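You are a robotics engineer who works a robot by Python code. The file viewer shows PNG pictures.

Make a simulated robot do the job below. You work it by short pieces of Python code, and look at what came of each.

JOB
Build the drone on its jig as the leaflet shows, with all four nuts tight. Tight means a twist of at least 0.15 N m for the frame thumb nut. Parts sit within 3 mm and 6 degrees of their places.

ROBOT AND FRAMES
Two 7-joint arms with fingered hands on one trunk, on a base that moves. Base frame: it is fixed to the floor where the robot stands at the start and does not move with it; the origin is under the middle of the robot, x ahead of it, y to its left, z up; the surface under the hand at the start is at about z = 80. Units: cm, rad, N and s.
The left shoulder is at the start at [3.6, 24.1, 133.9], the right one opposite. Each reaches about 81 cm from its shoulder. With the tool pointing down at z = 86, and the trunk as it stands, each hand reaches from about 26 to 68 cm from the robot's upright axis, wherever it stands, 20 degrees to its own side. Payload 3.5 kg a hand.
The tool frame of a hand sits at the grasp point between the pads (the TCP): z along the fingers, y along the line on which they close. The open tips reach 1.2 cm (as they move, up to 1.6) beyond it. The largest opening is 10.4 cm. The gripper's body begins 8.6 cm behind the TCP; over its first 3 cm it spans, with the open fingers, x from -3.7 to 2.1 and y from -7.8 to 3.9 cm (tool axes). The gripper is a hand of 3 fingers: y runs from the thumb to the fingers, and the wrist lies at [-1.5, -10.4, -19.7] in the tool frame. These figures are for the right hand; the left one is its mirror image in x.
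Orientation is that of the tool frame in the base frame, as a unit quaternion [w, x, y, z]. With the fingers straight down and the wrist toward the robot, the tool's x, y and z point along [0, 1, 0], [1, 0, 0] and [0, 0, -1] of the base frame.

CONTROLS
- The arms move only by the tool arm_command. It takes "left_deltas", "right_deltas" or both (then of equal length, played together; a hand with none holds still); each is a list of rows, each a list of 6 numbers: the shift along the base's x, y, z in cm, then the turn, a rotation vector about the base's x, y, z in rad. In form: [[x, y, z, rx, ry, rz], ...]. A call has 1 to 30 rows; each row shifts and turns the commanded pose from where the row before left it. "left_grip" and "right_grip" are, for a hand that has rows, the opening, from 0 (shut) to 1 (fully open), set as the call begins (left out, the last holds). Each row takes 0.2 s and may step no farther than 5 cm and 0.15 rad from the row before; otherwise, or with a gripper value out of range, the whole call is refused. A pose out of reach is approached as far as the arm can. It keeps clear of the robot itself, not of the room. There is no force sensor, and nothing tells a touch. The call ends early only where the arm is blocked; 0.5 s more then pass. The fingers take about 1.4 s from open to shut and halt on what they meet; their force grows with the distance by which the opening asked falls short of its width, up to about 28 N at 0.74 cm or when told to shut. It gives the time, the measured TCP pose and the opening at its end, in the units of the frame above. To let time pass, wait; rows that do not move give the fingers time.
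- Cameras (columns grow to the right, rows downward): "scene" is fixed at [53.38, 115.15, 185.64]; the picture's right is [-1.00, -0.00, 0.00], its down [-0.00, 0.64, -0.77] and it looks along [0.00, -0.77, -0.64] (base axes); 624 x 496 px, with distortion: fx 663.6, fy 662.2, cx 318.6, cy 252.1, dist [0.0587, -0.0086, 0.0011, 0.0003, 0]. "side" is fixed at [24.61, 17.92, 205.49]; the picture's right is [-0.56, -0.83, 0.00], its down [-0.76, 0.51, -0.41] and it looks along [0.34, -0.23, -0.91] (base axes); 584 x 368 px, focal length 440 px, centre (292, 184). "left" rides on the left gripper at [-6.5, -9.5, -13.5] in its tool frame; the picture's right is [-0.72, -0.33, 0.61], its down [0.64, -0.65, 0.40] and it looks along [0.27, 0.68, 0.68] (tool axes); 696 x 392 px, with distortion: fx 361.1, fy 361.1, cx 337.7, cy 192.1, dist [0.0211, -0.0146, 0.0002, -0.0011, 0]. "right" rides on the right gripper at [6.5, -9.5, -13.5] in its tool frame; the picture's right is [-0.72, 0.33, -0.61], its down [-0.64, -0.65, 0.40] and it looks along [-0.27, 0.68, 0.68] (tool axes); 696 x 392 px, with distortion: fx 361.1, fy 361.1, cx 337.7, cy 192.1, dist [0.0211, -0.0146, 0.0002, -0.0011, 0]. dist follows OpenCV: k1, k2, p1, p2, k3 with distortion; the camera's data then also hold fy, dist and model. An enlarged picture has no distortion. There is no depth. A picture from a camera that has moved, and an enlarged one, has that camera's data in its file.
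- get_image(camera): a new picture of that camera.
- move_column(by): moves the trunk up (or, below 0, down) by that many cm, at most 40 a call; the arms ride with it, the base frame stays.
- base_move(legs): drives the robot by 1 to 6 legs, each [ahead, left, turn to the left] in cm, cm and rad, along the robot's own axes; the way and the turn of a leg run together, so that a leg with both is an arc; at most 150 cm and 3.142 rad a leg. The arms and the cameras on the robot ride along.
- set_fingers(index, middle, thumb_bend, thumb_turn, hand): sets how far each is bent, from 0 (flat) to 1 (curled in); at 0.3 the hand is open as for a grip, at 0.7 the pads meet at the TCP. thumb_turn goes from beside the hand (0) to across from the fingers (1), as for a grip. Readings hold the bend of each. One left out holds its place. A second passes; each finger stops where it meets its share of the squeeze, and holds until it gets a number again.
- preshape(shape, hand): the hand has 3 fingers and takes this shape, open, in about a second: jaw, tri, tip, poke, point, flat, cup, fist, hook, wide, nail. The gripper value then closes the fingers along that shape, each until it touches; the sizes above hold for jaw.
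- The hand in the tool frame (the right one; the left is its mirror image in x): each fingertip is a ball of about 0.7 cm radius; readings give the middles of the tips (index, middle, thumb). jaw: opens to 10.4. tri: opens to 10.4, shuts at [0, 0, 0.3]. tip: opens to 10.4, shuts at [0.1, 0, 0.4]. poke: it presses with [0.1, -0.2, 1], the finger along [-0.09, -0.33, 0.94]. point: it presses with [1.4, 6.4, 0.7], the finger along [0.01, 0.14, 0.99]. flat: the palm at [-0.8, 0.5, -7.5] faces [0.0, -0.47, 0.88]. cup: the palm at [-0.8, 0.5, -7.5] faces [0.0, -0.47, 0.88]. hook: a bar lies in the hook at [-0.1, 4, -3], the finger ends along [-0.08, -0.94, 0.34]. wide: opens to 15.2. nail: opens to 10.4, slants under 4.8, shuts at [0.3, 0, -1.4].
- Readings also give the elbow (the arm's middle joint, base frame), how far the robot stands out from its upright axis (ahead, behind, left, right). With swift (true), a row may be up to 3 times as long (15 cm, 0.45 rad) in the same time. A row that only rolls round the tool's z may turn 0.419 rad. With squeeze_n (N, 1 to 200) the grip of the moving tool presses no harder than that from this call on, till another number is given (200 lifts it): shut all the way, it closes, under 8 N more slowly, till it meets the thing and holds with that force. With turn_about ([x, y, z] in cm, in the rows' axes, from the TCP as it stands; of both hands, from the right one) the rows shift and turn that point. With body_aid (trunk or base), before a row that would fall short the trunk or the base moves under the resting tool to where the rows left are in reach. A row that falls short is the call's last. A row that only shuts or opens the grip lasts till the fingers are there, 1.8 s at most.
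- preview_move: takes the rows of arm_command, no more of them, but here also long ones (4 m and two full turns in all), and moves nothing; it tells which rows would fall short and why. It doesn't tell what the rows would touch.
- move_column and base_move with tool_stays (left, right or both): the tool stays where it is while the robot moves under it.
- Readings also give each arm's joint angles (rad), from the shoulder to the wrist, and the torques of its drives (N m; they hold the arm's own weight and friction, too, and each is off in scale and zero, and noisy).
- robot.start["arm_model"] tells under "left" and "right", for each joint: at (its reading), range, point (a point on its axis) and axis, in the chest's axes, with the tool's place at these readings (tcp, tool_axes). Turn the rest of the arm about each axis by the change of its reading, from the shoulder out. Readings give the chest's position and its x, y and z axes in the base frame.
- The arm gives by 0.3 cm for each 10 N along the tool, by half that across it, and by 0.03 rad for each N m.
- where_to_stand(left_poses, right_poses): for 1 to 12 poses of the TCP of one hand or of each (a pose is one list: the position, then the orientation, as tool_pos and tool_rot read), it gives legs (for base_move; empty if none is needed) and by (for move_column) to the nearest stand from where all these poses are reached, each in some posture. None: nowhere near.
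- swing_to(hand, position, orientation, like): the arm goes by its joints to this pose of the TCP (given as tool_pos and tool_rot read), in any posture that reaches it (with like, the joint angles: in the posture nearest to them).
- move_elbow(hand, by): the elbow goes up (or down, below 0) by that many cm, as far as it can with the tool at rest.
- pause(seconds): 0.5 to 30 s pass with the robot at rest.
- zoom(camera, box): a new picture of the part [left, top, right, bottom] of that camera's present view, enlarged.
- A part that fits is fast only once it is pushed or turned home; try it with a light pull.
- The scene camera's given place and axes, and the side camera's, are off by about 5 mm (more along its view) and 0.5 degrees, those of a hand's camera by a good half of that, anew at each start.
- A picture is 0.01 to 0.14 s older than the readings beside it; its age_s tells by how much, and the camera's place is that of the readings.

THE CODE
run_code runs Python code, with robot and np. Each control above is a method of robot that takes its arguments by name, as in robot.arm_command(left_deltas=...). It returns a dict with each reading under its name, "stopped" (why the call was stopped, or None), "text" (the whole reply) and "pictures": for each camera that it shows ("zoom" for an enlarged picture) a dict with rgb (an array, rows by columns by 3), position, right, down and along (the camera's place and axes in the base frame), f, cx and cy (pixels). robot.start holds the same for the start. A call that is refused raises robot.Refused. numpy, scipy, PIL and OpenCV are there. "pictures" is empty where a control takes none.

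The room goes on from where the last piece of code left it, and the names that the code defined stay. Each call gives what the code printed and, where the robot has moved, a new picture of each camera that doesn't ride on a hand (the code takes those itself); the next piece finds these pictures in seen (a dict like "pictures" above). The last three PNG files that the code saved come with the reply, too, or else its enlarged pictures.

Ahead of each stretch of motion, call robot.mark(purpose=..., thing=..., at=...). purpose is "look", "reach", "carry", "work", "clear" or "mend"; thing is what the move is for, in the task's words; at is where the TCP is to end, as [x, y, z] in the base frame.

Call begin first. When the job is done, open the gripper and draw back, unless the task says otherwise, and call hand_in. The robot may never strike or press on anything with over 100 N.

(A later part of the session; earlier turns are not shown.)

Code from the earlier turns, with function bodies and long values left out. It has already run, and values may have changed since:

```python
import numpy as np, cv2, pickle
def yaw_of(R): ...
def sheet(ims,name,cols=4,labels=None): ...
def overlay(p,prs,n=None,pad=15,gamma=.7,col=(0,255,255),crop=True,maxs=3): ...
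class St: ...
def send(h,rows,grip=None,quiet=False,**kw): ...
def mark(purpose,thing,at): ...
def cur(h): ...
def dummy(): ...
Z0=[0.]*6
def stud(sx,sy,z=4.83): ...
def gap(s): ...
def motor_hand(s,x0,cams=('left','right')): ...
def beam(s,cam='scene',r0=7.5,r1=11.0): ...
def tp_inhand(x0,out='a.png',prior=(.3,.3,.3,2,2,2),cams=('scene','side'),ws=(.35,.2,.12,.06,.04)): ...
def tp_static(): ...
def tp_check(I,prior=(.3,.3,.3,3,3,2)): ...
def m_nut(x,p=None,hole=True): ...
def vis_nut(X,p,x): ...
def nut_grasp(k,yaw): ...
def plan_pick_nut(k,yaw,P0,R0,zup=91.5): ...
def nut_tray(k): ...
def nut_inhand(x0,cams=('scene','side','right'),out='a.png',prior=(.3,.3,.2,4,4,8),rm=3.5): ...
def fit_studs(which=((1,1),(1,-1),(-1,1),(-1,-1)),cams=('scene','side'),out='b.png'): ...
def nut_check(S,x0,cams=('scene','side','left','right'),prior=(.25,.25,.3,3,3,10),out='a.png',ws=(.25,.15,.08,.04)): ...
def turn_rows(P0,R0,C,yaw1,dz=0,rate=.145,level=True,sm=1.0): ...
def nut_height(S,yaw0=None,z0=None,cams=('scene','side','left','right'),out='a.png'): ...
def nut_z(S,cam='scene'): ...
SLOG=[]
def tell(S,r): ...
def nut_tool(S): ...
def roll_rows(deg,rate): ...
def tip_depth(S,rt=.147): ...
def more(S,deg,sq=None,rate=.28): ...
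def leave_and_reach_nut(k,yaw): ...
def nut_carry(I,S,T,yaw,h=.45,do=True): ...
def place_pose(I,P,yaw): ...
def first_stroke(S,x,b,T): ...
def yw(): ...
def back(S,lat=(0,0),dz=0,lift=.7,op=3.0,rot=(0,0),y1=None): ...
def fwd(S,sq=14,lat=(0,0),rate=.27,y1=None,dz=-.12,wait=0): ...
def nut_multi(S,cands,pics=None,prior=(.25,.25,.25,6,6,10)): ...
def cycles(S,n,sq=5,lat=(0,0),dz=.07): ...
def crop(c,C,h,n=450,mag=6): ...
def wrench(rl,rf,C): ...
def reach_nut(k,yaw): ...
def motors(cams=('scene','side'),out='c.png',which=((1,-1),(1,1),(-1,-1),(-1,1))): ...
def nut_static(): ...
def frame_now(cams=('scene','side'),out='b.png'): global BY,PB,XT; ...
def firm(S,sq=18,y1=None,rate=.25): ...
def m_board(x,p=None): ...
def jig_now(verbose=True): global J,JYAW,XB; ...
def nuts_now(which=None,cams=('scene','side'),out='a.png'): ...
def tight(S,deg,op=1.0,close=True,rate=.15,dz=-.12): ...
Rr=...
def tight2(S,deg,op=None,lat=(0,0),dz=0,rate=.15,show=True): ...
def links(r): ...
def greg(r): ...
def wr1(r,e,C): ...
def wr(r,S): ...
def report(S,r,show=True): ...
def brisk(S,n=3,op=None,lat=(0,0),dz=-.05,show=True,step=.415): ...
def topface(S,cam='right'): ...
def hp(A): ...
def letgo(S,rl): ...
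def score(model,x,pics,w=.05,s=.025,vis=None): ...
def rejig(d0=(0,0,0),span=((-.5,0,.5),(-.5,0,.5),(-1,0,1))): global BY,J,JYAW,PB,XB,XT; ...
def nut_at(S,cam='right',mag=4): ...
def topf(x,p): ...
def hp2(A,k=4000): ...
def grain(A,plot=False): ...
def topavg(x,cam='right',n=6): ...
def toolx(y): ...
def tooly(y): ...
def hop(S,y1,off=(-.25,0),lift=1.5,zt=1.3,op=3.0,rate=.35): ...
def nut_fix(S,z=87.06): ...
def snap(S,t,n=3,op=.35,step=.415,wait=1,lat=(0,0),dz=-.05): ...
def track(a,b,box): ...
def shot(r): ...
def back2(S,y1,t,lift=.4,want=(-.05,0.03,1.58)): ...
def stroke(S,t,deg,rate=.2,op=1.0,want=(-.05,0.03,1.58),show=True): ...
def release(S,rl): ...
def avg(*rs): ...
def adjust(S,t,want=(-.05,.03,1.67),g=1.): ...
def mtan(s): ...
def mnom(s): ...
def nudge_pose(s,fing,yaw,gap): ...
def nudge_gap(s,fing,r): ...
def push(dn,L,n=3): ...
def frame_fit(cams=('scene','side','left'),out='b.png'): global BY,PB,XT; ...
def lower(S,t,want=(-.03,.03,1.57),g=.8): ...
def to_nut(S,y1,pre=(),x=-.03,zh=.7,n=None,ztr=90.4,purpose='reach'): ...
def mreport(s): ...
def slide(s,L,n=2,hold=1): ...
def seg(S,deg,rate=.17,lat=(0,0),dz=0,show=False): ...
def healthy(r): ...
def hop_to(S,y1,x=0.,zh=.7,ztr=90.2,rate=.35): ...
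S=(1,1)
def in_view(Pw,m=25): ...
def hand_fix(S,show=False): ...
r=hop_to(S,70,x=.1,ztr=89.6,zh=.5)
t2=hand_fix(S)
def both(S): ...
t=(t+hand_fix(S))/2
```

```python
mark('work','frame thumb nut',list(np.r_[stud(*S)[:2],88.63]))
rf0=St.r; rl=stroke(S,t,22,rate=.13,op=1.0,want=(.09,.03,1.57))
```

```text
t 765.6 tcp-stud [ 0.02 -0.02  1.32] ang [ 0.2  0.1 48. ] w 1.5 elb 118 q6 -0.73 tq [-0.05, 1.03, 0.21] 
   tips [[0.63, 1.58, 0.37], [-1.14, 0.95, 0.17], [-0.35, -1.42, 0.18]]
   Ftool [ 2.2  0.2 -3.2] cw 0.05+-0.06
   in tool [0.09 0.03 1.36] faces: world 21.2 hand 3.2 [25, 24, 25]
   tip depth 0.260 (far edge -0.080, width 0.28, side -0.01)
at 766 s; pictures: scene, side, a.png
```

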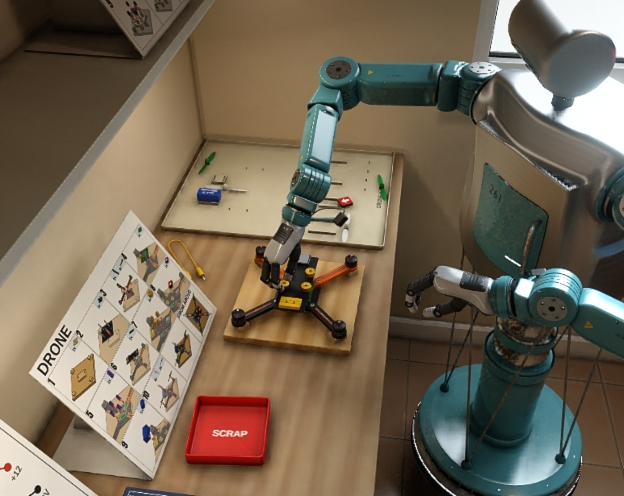

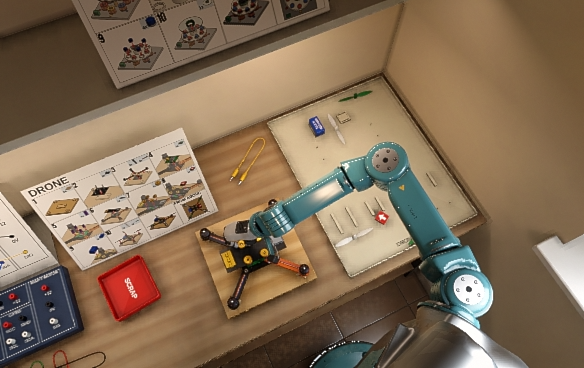

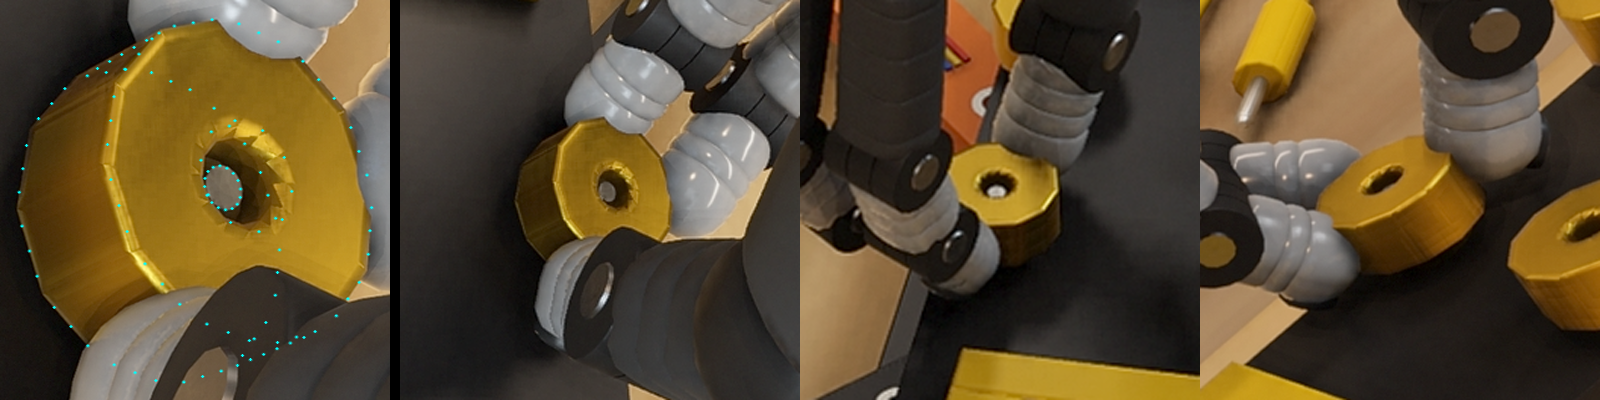

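```python
rl=seg(S,15,.11,show=True)
```

```text
t 766.9 tcp-stud [ 0.13 -0.14  1.48] ang [ 0.3  0.1 33.3] w 1.45 elb 117 q6 -0.93 tq [-0.55, 1.16, 0.35] 
   tips [[0.67, 1.51, 0.45], [-1.14, 0.95, 0.17], [-0.11, -1.47, 0.24]]
   Ftool [ 3.4  1.4 -4.1] cw 0.12+-0.06
   in tool [ 0.15 -0.14  1.4 ] faces: world 13.1 hand 9.8 [11, 20, 17]
   tip depth 0.248 (far edge -0.065, width 0.29, side 0.05)
at 767 s; pictures: scene, side, a.png
```

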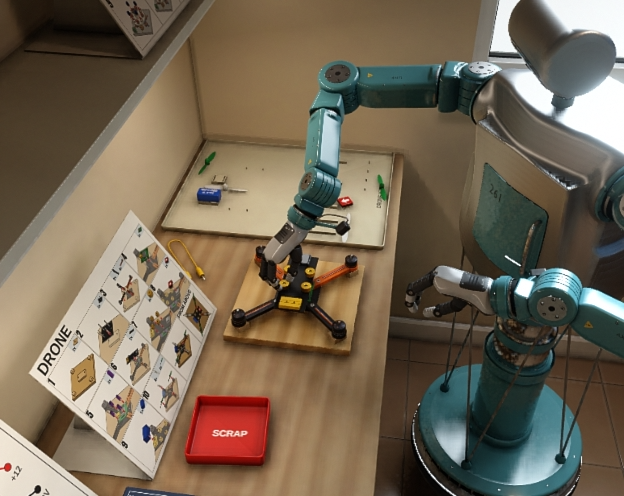

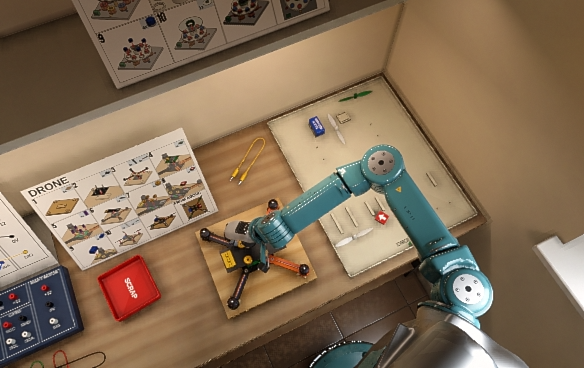

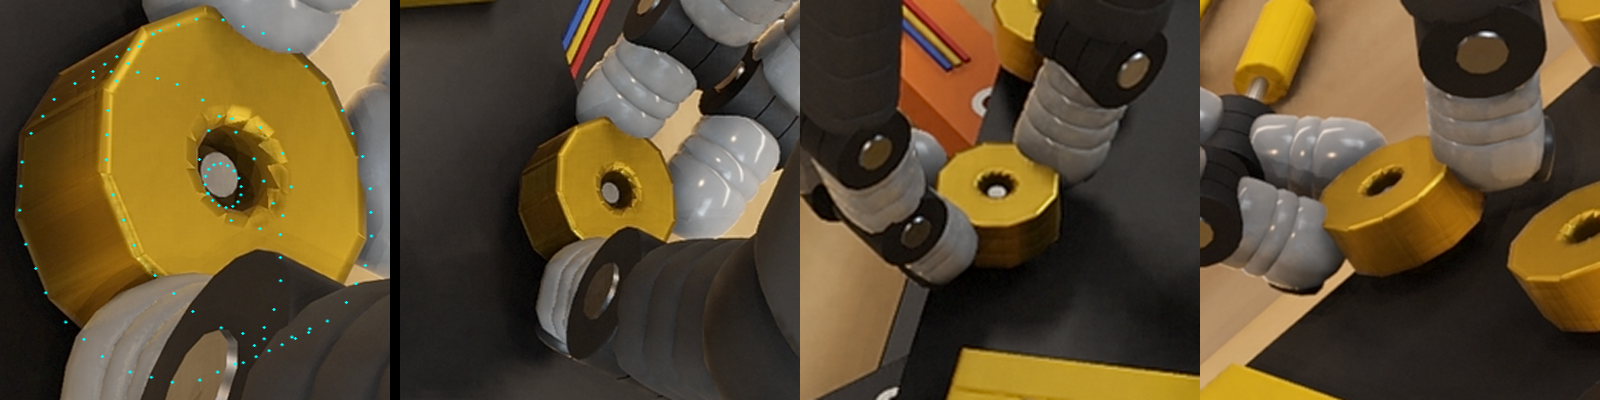

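```python
import inspect
mark('work','frame thumb nut',list(cur('right')[0]))
rl=seg(S,15,lat=(-.22,0),show=True)
```

```text
t 768.1 tcp-stud [ 0.24 -0.39  1.48] ang [ 0.  -0.4 18. ] w 1.46 elb 117 q6 -1.16 tq [-0.91, 1.3, 0.41] 
   tips [[0.47, 1.36, 0.31], [-1.1, 0.58, 0.1], [0.09, -1.51, 0.25]]
   Ftool [ 5.5  1.6 -3.5] cw 0.09+-0.06
   in tool [ 0.05 -0.12  1.24] faces: world 8.5 hand 20.5 [5, 5, 9]
   tip not seen
at 768 s; pictures: scene, side, a.png
```

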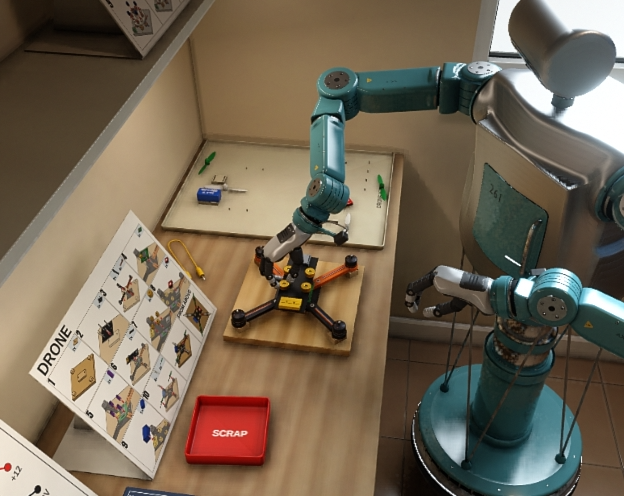

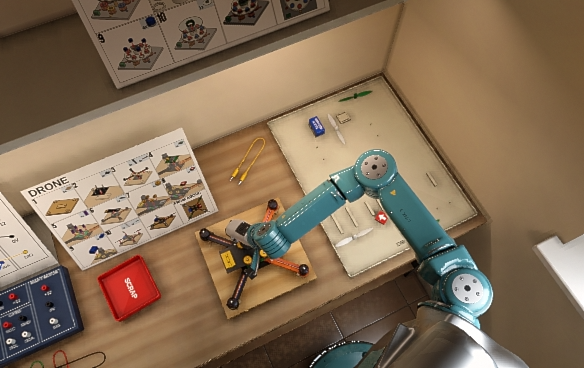

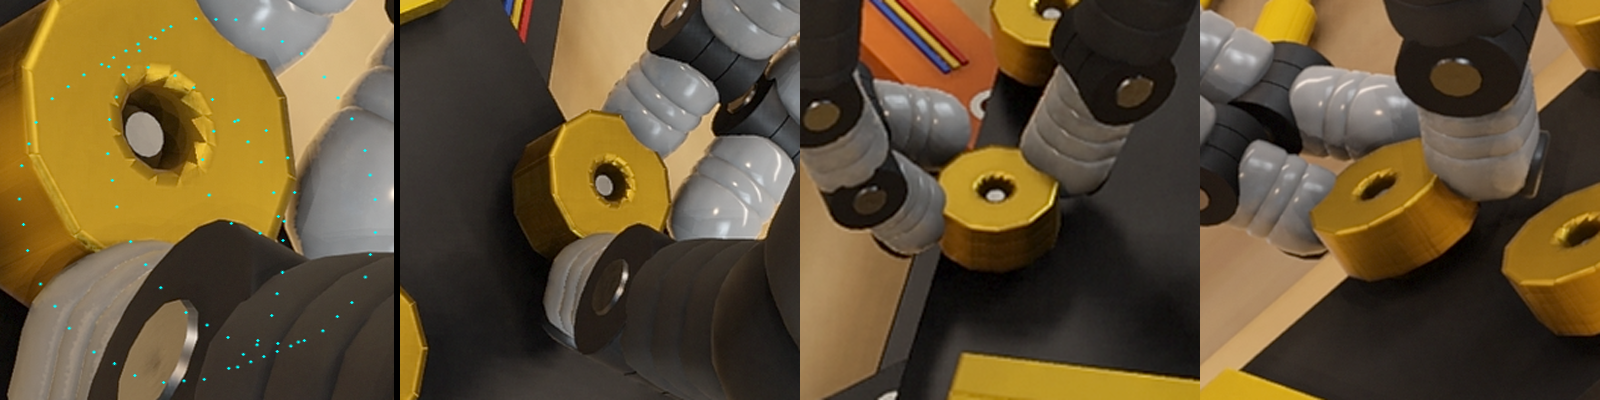

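```python
t=hand_fix(S,show=False)
for k,(kind,s_,r_) in enumerate(SLOG[-14:]):
    q=r_['right_tool_rot']; R=Rr.from_quat([q[1],q[2],q[3],q[0]]).as_matrix()
    print(kind,s_,'t',r_['time_s'],'yaw %.1f'%yaw_of(R),'w',r_['right_width'],r_['right_fingertips'],r_['right_joint torques']); wr(r_,s_)
dummy()
```

```text
hand_fix [ 0.57 -0.01  1.59] rot [-0.12 -0.06 -0.03] [(84, np.float64(88.32)), (92, np.float64(88.39)), (91, np.float64(88.37))] ['nut', 'nut', 'nut', 'sock']
shut (1, -1) t 706.0 yaw 135.3 w 1.3 [[0.66, 1.46, 0.37], [-1.18, 1.1, 0.37], [-0.22, -1.53, 0.32]] [14.11, 3.22, 4.27, 0.08, 0.1, -0.68, 0.11]
   Ftool [ 2.8 -2.7 -1. ] cw -0.03+-0.06
open (1, -1) t 707.4 yaw 135.0 w 3.16 [[0.58, 2.22, 0.41], [-1.13, 2.32, 0.41], [0.03, -2.32, 0.23]] [15.01, 1.0, 4.72, 0.68, 0.58, -0.08, 0.03]
   Ftool [ 0.  -0.2 -0.8] cw -0.05+-0.06
shut (-1, -1) t 727.7 yaw 129.6 w 1.57 [[0.61, 1.39, 0.46], [-1.07, 1.3, 0.37], [-0.17, -1.55, 0.22]] [14.32, 0.14, 5.87, 0.6, 0.57, 0.03, 0.06]
   Ftool [ 0.1 -0.2 -1.6] cw -0.05+-0.06
open (-1, -1) t 729.0 yaw 129.5 w 2.97 [[0.59, 2.2, 0.35], [-1.07, 2.22, 0.45], [-0.08, -2.25, 0.31]] [13.21, 0.56, 5.59, 0.31, 0.62, 0.02, 0.0]
   Ftool [ 0.1  0.  -0.4] cw -0.08+-0.06
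shut (-1, -1) t 741.0 yaw 76.1 w 1.58 [[0.64, 1.45, 0.47], [-1.1, 1.12, 0.24], [-0.13, -1.41, 0.13]] [11.76, -1.42, 6.08, 0.62, 0.36, 1.06, 0.18]
   Ftool [ 1.5  1.6 -0.6] cw 0.05+-0.07
shut (-1, -1) t 742.5 yaw 31.0 w 1.47 [[0.45, 1.46, 0.3], [-1.13, 1.01, 0.32], [-0.13, -1.41, 0.13]] [11.91, -1.97, 6.77, 1.25, -0.85, 1.01, 0.35]
   Ftool [ 4.   3.1 -0.1] cw 0.11+-0.06
shut (-1, -1) t 743.9 yaw -6.8 w 1.46 [[0.48, 1.5, 0.4], [-1.13, 1.01, 0.32], [-0.13, -1.41, 0.13]] [12.56, -0.3, 6.46, 0.07, -1.1, 0.11, 0.32]
   Ftool [2.9 2.  0.1] cw 0.18+-0.06
shut (-1, -1) t 745.3 yaw -33.4 w 1.17 [[0.69, 0.91, 0.19], [-1.02, 1.21, 0.45], [1.15, -0.06, -0.16]] [10.11, -0.44, 3.63, 2.86, 1.45, -0.98, -0.24]
   Ftool [-7.8 -5.1 -0.8] cw 0.03+-0.06
shut (1, 1) t 755.7 yaw 8.3 w 1.45 [[0.51, 1.48, 0.41], [-1.02, 1.29, 0.22], [-0.28, -1.32, 0.21]] [14.66, -0.84, 7.53, -0.13, -1.11, 0.4, 0.25]
   Ftool [ 2.3  2.1 -2.1] cw 0.08+-0.06
shut (1, 1) t 756.8 yaw -15.7 w 1.43 [[0.51, 1.48, 0.41], [-1.02, 1.29, 0.22], [-0.17, -1.47, 0.33]] [15.04, -0.62, 6.51, -0.73, -1.28, 0.1, 0.33]
   Ftool [ 3.1  2.6 -0.5] cw 0.16+-0.06
shut (1, 1) t 758.1 yaw -39.3 w 0.93 [[0.68, 0.73, 0.25], [-1.06, 1.19, 0.38], [0.95, -0.03, -0.08]] [10.46, -0.21, 3.05, 1.48, 1.45, -1.4, -0.3]
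   Ftool [-8.7 -2.9  2.2] cw 0.04+-0.06
shut (1, 1) t 765.6 yaw 47.8 w 1.5 [[0.63, 1.58, 0.37], [-1.14, 0.95, 0.17], [-0.35, -1.42, 0.18]] [14.04, -1.29, 7.61, 0.76, -0.05, 1.03, 0.21]
   Ftool [ 2.2  0.2 -3.2] cw 0.05+-0.06
shut (1, 1) t 766.9 yaw 33.2 w 1.45 [[0.67, 1.51, 0.45], [-1.14, 0.95, 0.17], [-0.11, -1.47, 0.24]] [15.05, -1.52, 8.35, 0.89, -0.55, 1.16, 0.35]
   Ftool [ 3.4  1.4 -4.1] cw 0.12+-0.06
shut (1, 1) t 768.1 yaw 17.8 w 1.46 [[0.47, 1.36, 0.31], [-1.1, 0.58, 0.1], [0.09, -1.51, 0.25]] [15.34, -3.01, 8.6, 1.09, -0.91, 1.3, 0.41]
   Ftool [ 5.5  1.6 -3.5] cw 0.09+-0.06
at 768 s; pictures: z.png
```

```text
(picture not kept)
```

```python
rl=seg(S,18,lat=(.25,0),show=True); t=hand_fix(S)
```

```text
t 769.2 tcp-stud [-0.1   0.01  1.57] ang [ 0.2 -0.1  0.1] w 1.52 elb 116 q6 -1.39 tq [-0.9, 1.02, 0.41] 
   tips [[0.6, 1.51, 0.31], [-1.1, 0.83, 0.11], [0.02, -1.48, 0.22]]
   Ftool [ 5.6  0.7 -0.4] cw 0.15+-0.06
   in tool [-0.11 -0.08  1.15] faces: world 14.4 hand 14.2 [6, 6, 8]
   tip not seen
   hand_fix [0.2  0.09 1.62] rot [-0.3  -0.23 -0.02] [(92, np.float64(88.44)), (93, np.float64(88.44)), (90, np.float64(88.45))] ['nut', 'nut', 'nut', 'sock']
at 769 s; pictures: scene, side, a.png
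```

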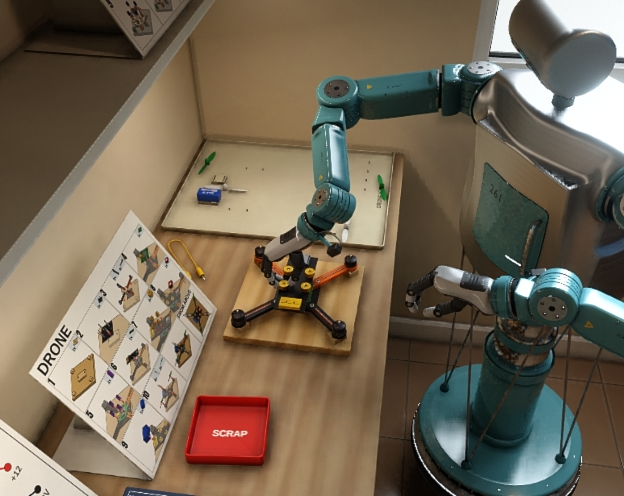

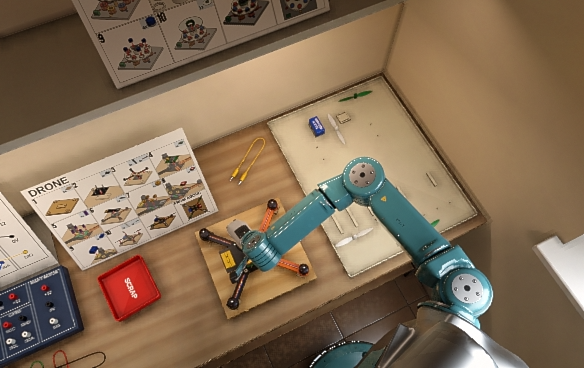

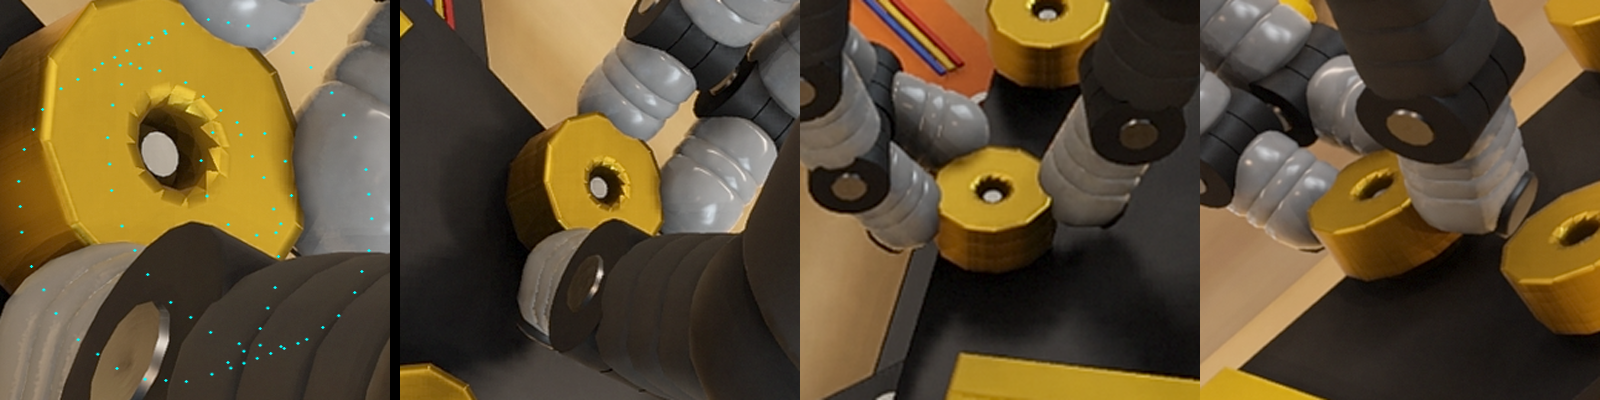

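```python
o=nuts_now([S],cams=('scene','left'),out='b.png')
rl=seg(S,15,lat=(0,0),show=True); t=hand_fix(S)
o=nuts_now([S],cams=('scene','left'),out='c.png')
```

```text
(1, 1) z 87.133 over plate 0.036 faces 15.2 xy [-0.01  0.19] 36
t 770.4 tcp-stud [ 0.01 -0.1   1.52] ang [ -0.   -0.2 -15.1] w 1.5 elb 116 q6 -1.55 tq [-1.25, 1.18, 0.32] 
   tips [[0.5, 1.5, 0.39], [-0.98, 0.81, -0.03], [0.22, -1.44, 0.19]]
   Ftool [6.9 1.3 0.4] cw -0.02+-0.06
   in tool [-0.18 -0.08  1.23] faces: world 15.0 hand 0.1 [7, 9, 11]
   tip not seen
   hand_fix [0.22 0.05 1.57] rot [-0.27  0.21 -0.12] [(97, np.float64(88.37)), (98, np.float64(88.44)), (90, np.float64(88.44))] ['nut', 'nut', 'nut', 'sock']
(1, 1) z 86.944 over plate -0.151 faces 7.3 xy [0.07 0.03] 26
at 770 s; pictures: scene, side, b.png, a.png, c.png
```

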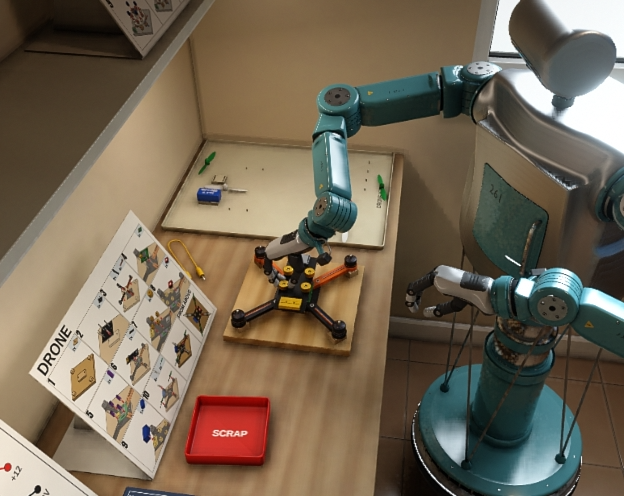

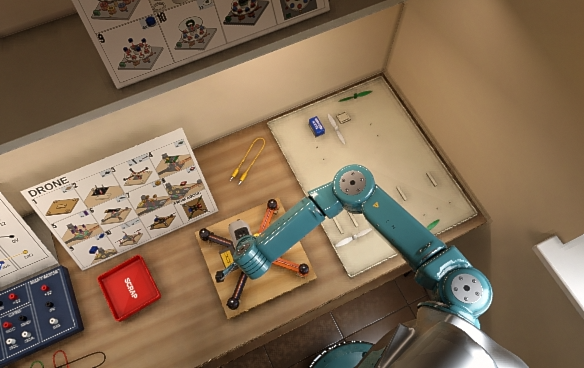

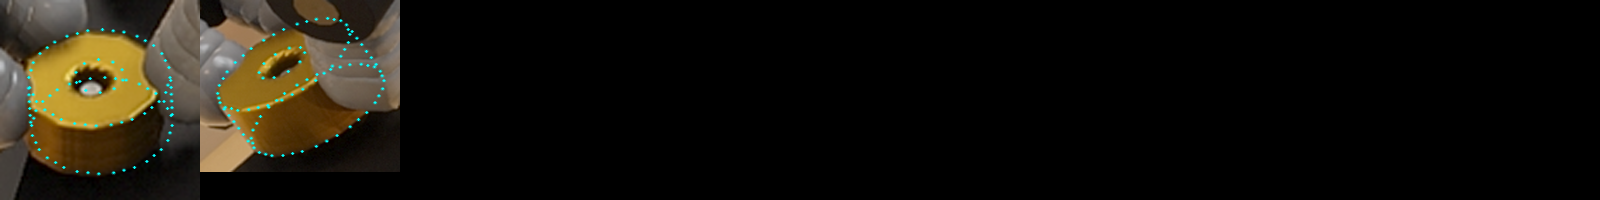

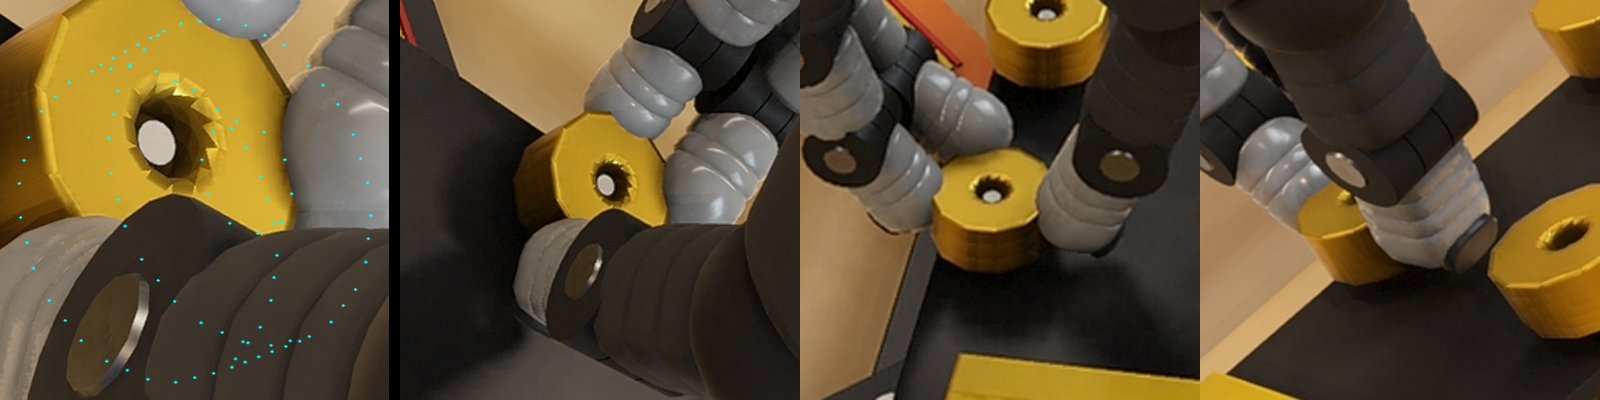

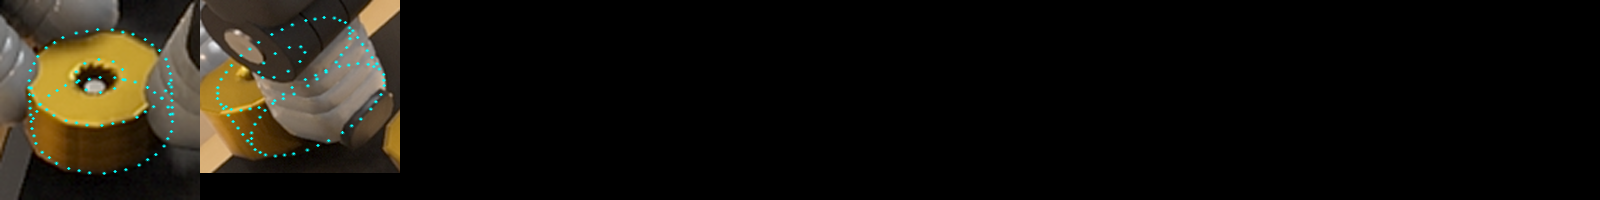

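```python
mark('clear','frame thumb nut',list(cur('right')[0]))
t=release(S,rl)
for k in(-2,-3,-4,-5):
    print(k); wrench(SLOG[k][2],SLOG[-1][2],np.r_[stud(*S)[:2],88.3]) if k==-2 else None
x,p=nut_at(S); o=nuts_now([S],cams=('scene','left'),out='b.png')
sheet([overlay(p,m_nut(x),(500,500))],'a.png',1)
```

```text
dtau [ 1.58 -1.96  2.   -0.11 -0.67  1.27  0.31] F [2.6 6.2 0.1] twist cw 0.068 +- 0.073 res [-0.   0.1  0.5 -0.5  0.3  0.1 -0.1]
   Ftool [0.3 0.6 0.6] cw -0.08+-0.06
(1, 1) right xyz [61.03 10.09 87.06] faces world 6.8 [(35, np.float64(6.7)), (35, np.float64(6.8)), (26, np.float64(16.3))]
   in tool [ 0.1  -0.14  1.4 ]  by stud [-0.06 -0.15  1.4 ]
-2
dtau [ 1.58 -1.96  2.   -0.11 -0.67  1.27  0.31] F [2.6 6.2 0.1] twist cw 0.068 +- 0.073 res [-0.   0.1  0.5 -0.5  0.3  0.1 -0.1]
-3
-4
-5
(1, 1) right xyz [61.02 10.1  87.06] faces world 6.7 [(35, np.float64(6.6)), (36, np.float64(6.7)), (27, np.float64(18.0))]
(1, 1) z 86.851 over plate -0.244 faces 18.9 xy [ 0.13 -0.04] 36
at 772 s; pictures: scene, side, b.png, a.png
```

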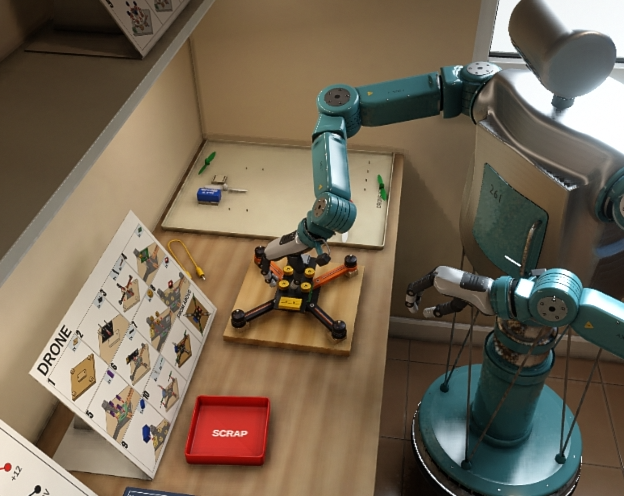

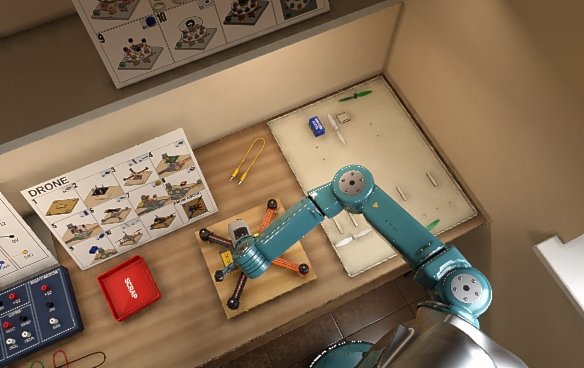

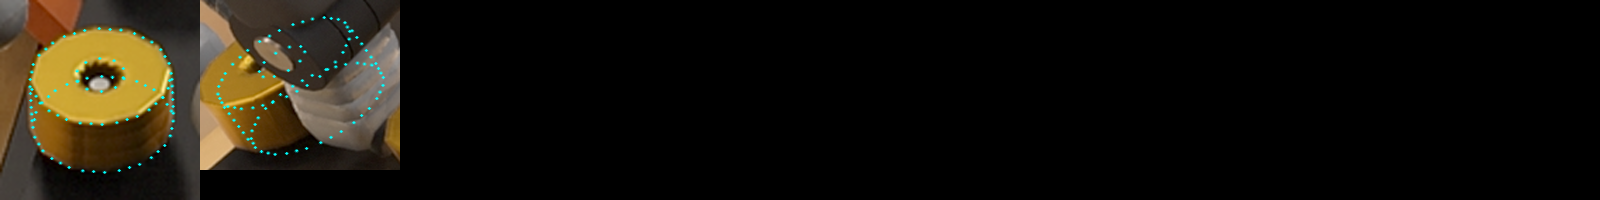

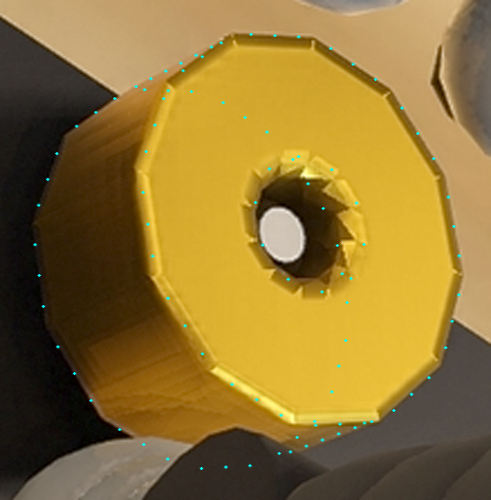

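```python
pics=rejig(span=((-.2,.2),(-.2,.2),(-.4,.4))); frame_fit(('scene','side'),out='b.png'); M=motors()
```

```text
[(168, array([58.27,  8.07, -9.61])), (168, array([58.27,  8.07, -9.6 ])), (167, array([58.27,  8.07, -9.61]))]
jig moved in all [ 0.69 -0.02] -1.21
[(69, array([58.31,  8.15, -9.59])), (70, array([58.31,  8.15, -9.56])), (69, array([58.31,  8.15, -9.5 ]))]
plate vs jig [0.   0.08 0.02 0.   0.   0.  ]
(1, -1) [67.15 -4.02 84.36] vs jig: ccw 0.20 radial -0.02 | vs plate: ccw 0.15 radial 0.04 74
(1, 1) [70.52 16.95 84.35] vs jig: ccw 0.15 radial 0.10 | vs plate: ccw 0.08 radial 0.05 88
(-1, -1) [46.24 -0.68 84.35] vs jig: ccw 0.14 radial -0.09 | vs plate: ccw 0.20 radial -0.04 91
(-1, 1) [49.41 20.2  84.35] vs jig: ccw 0.21 radial 0.04 | vs plate: ccw 0.26 radial -0.02 92
at 772 s; pictures: b.png, c.png
```

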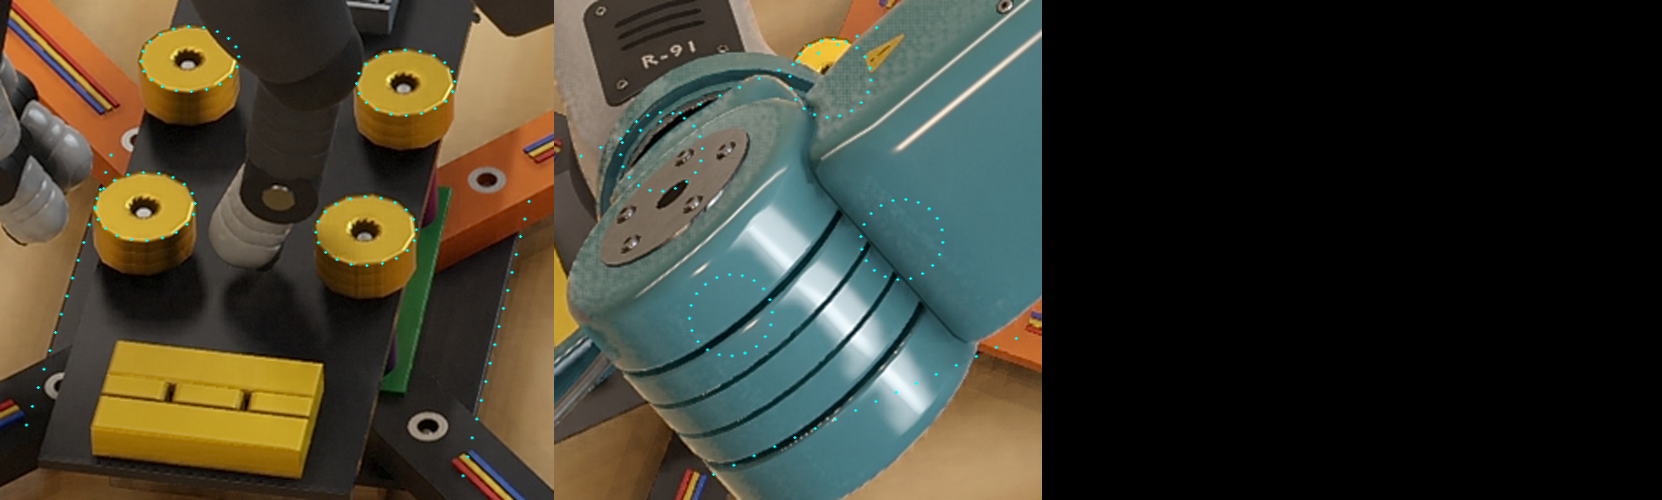

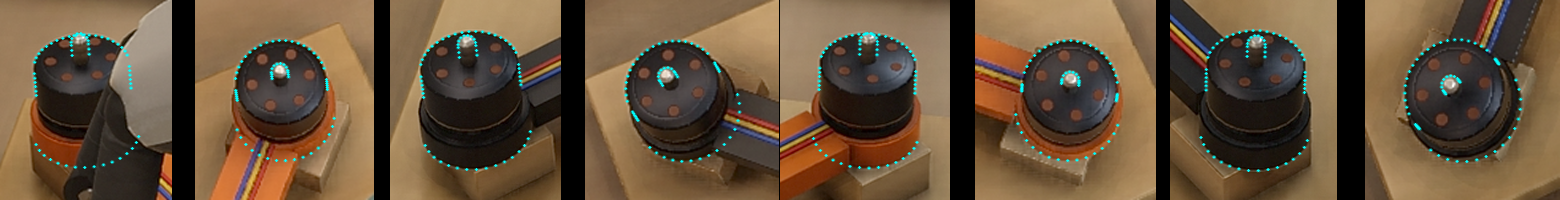

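```python
S=(1,-1)
r=hop_to(S,140,x=0.05); t=both(S); print(t); dummy()
```

```text
t 775.5 tcp-stud [-0.16 -0.15  2.27] ang [  0.1   0.4 139.9] w 3.12 elb 115 q6 -1.44 tq [0.69, -0.21, 0.03] 
(1, -1) right xyz [60.28  5.27 87.08] faces world 4.9 [(32, np.float64(4.8)), (32, np.float64(4.9)), (27, np.float64(20.7))]
   in tool [-0.15 -0.1   2.31]  by stud [-0.23 -0.05  2.31]
   hand_fix [-0.11 -0.16  2.27] rot [ 0.67 -0.72 -0.25] [(206, np.float64(88.37)), (229, np.float64(88.5)), (218, np.float64(88.46))] ['nut', 'nut', 'nut', 'nut', 'sock', 'sock']
[-0.132 -0.132  2.29 ]
at 775 s; pictures: scene, side, z.png
```

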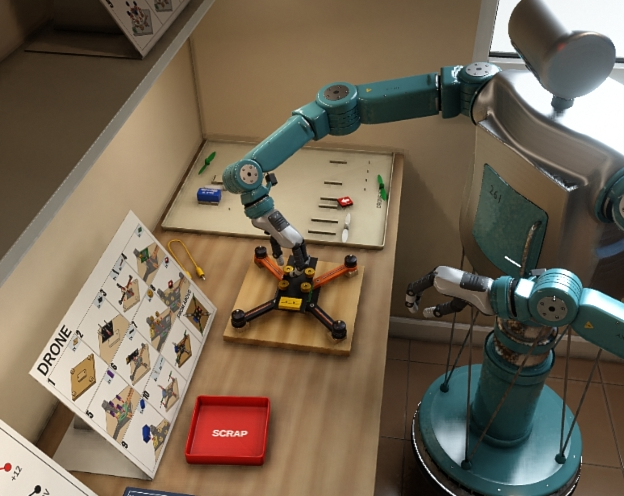

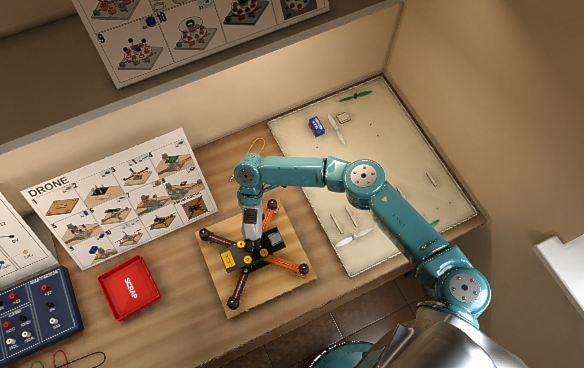

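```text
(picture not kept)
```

```python
t=lower(S,t,want=(.03,.03,1.57)); t2=hand_fix(S); t=(t+t2)/2; print(t); dummy()
```

```text
t 776.2 tcp-stud [0.17 0.05 1.68] ang [  0.2   0.4 140. ] w 3.12 elb 114 q6 -1.44 tq [0.53, -0.06, 0.05] 
(1, -1) right xyz [60.32  5.44 87.13] faces world 4.8 [(40, np.float64(4.7)), (40, np.float64(4.8)), (32, np.float64(21.5))]
   in tool [0.04 0.13 1.71]  by stud [0.14 0.08 1.71]
   hand_fix [0.1  0.05 1.64] rot [ 0.74 -0.79 -0.2 ] [(220, np.float64(88.42)), (220, np.float64(88.42)), (230, np.float64(88.53))] ['nut', 'nut', 'nut', 'nut', 'sock', 'sock']
[0.067 0.088 1.676]
at 776 s; pictures: scene, side, z.png
```

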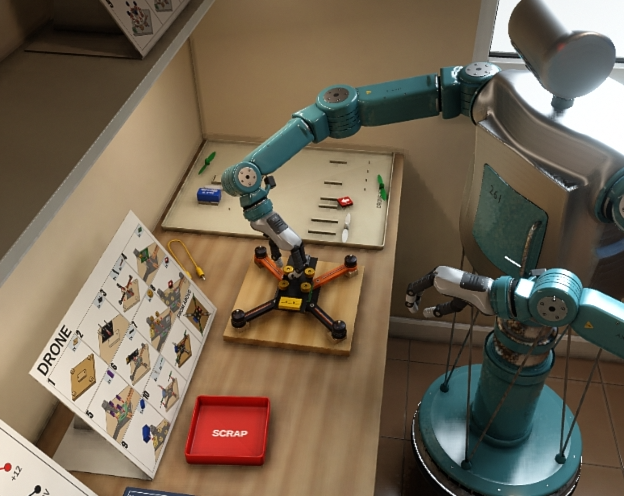

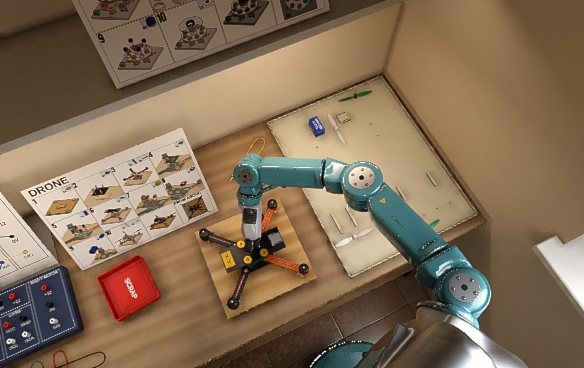

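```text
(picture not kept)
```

```python
mark('work','frame thumb nut',list(cur('right')[0]))
rl=stroke(S,t,100,want=(.03,.03,1.57),show=True); t=hand_fix(S)
```

```text
t 779.2 tcp-stud [-0.25  0.03  1.33] ang [ 0.3  0.1 40.3] w 1.66 elb 118 q6 -0.82 tq [-0.92, 0.88, 0.1] 
   tips [[0.87, 1.36, 0.34], [-1.12, 1.24, 0.24], [-0.08, -1.39, 0.09]]
   Ftool [-0.1  5.8  0.4] cw -0.01+-0.06
   in tool [-0.11  0.14  1.46] faces: world 4.9 hand 24.6 [21, 22, 20]
   tip depth 0.255 (far edge -0.078, width 0.29, side -0.03)
   hand_fix [-0.12  0.15  1.49] rot [-0.26 -0.06  0.1 ] [(207, np.float64(88.33)), (207, np.float64(88.33)), (203, np.float64(88.33))] ['nut', 'nut', 'nut', 'nut', 'sock', 'sock']
at 779 s; pictures: scene, side, a.png
```

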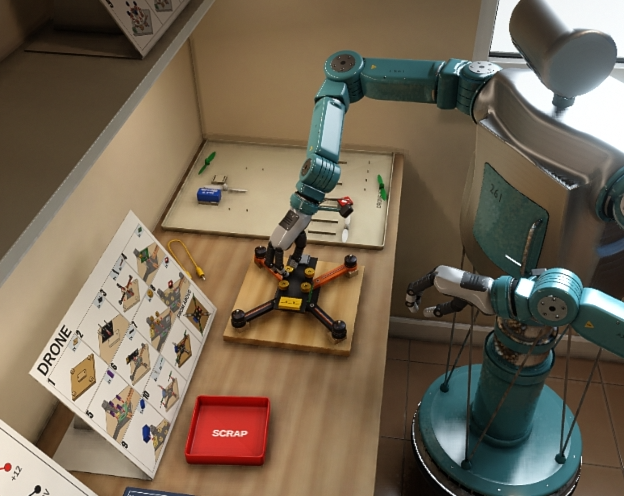

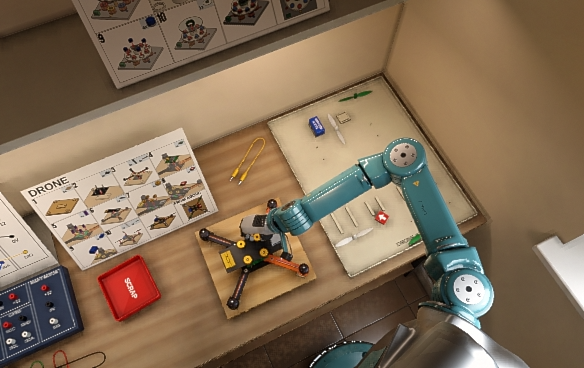

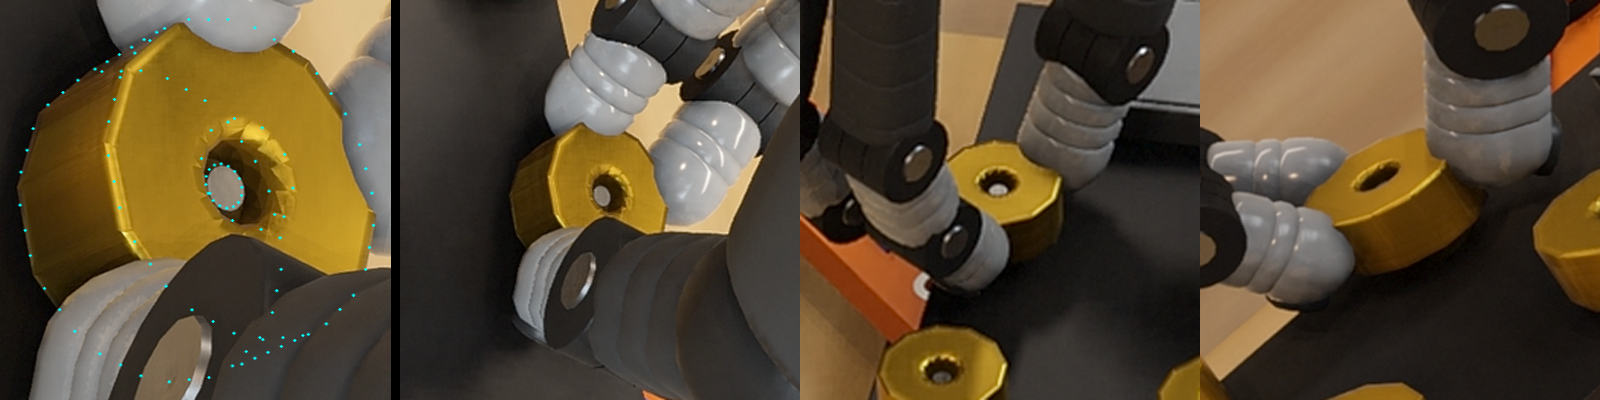

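```python
rl=seg(S,50,lat=(-.12,.05),dz=.08,show=True); t=hand_fix(S)
```

```text
t 781.0 tcp-stud [-0.12 -0.08  1.55] ang [ 0.4 -0.  -9.3] w 1.67 elb 115 q6 -1.50 tq [-2.33, -0.24, 0.37] 
   tips [[0.71, 1.42, 0.32], [-1.12, 1.24, 0.24], [-0.24, -1.4, 0.24]]
   Ftool [ 3.   8.2 -0.5] cw 0.13+-0.06
   in tool [-0.18  0.28  1.8 ] faces: world 25.0 hand 4.3 [20, 17, 20]
   tip depth 0.182 (far edge -0.010, width 0.32, side -0.02)
   hand_fix [-0.05  0.09  1.52] rot [-0.09  0.03  0.2 ] [(157, np.float64(88.44)), (157, np.float64(88.45)), (179, np.float64(88.53))] ['nut', 'nut', 'nut', 'nut', 'sock', 'sock']
at 781 s; pictures: scene, side, a.png
```

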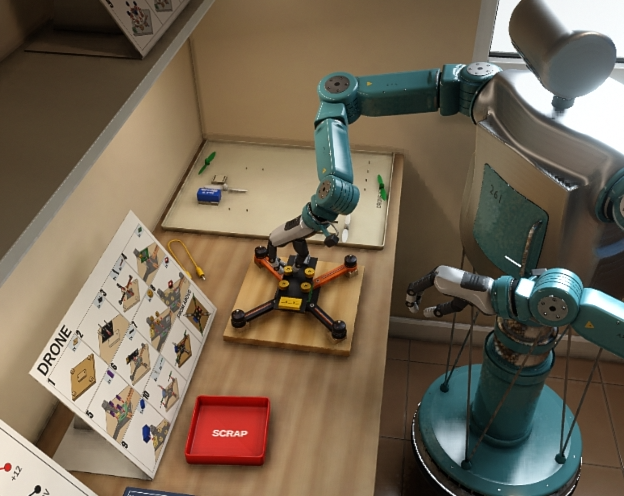

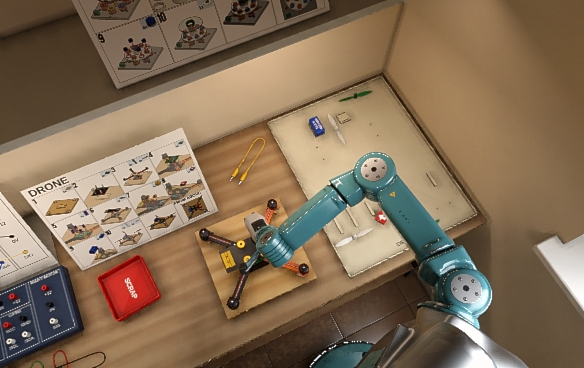

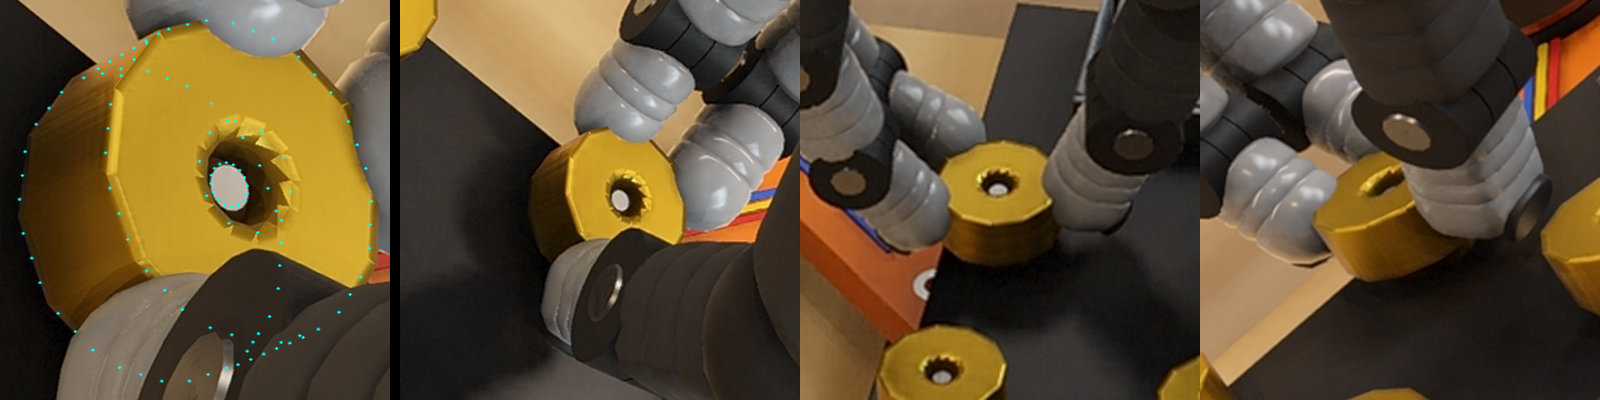

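```python
mark('reach','frame thumb nut',list(cur('right')[0]))
t=release(S,rl); t2=hand_fix(S); dummy()
```

```text
dtau [ 2.27  1.49  1.4  -2.6  -1.79 -0.05  0.32] F [ 8.8  1.8 -0.2] twist cw 0.131 +- 0.073 res [-0.8  0.   0.4  0.4 -0.4 -0.2  0.1]
   Ftool [-0.1 -0.2 -0.6] cw -0.00+-0.06
(1, -1) right xyz [60.38  5.12 86.71] faces world 23.7 [(26, np.float64(24.0)), (18, np.float64(12.6)), (26, np.float64(23.7))]
   in tool [-0.08 -0.44  1.55]  by stud [ 0.   -0.36  1.56]
   hand_fix [-0.13 -0.38  1.64] rot [-0.01  0.05  0.29] [(159, np.float64(88.29)), (176, np.float64(88.37)), (175, np.float64(88.37))] ['nut', 'nut', 'nut', 'nut', 'sock', 'sock']
at 782 s; pictures: scene, side, z.png
```

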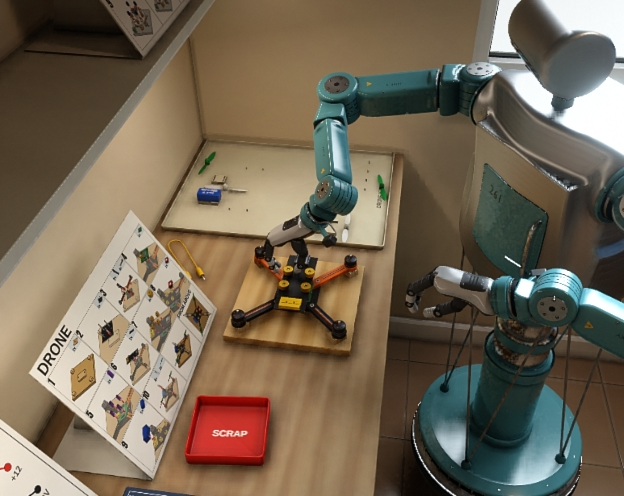

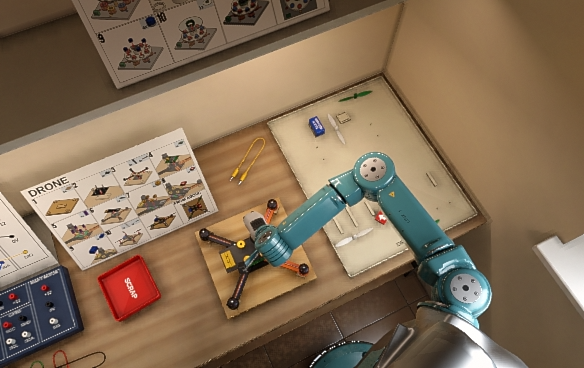

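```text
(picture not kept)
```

```python
tm=(t+t2)/2; w_=np.array([.03,.03,1.58]); tt=w_+np.array([1.7,1.7,1])*(tm-w_)
t=back2(S,110,tt,want=tuple(w_)); t2=hand_fix(S); t=(t+t2)/2; print(t); dummy()
```

```text
t 784.9 tcp-stud [-0.36  0.01  1.47] ang [  0.3   0.4 109.6] w 3.03 elb 115 q6 -1.01 tq [0.63, 0.08, 0.02] 
   Ftool [ 0.6 -0.7 -1.2] cw -0.06+-0.06
(1, -1) right xyz [60.14  5.46 87.02] faces world 22.5 [(35, np.float64(22.5)), (30, np.float64(14.3)), (34, np.float64(22.2))]
   in tool [-0.22 -0.05  1.51]  by stud [-0.34 -0.14  1.5 ]
   hand_fix [-0.27  0.03  1.67] rot [0.76 0.19 0.16] [(257, np.float64(88.3)), (256, np.float64(88.31)), (255, np.float64(88.31))] ['nut', 'nut', 'nut', 'nut', 'sock', 'sock']
[-0.246 -0.011  1.587]
at 785 s; pictures: scene, side, z.png
```

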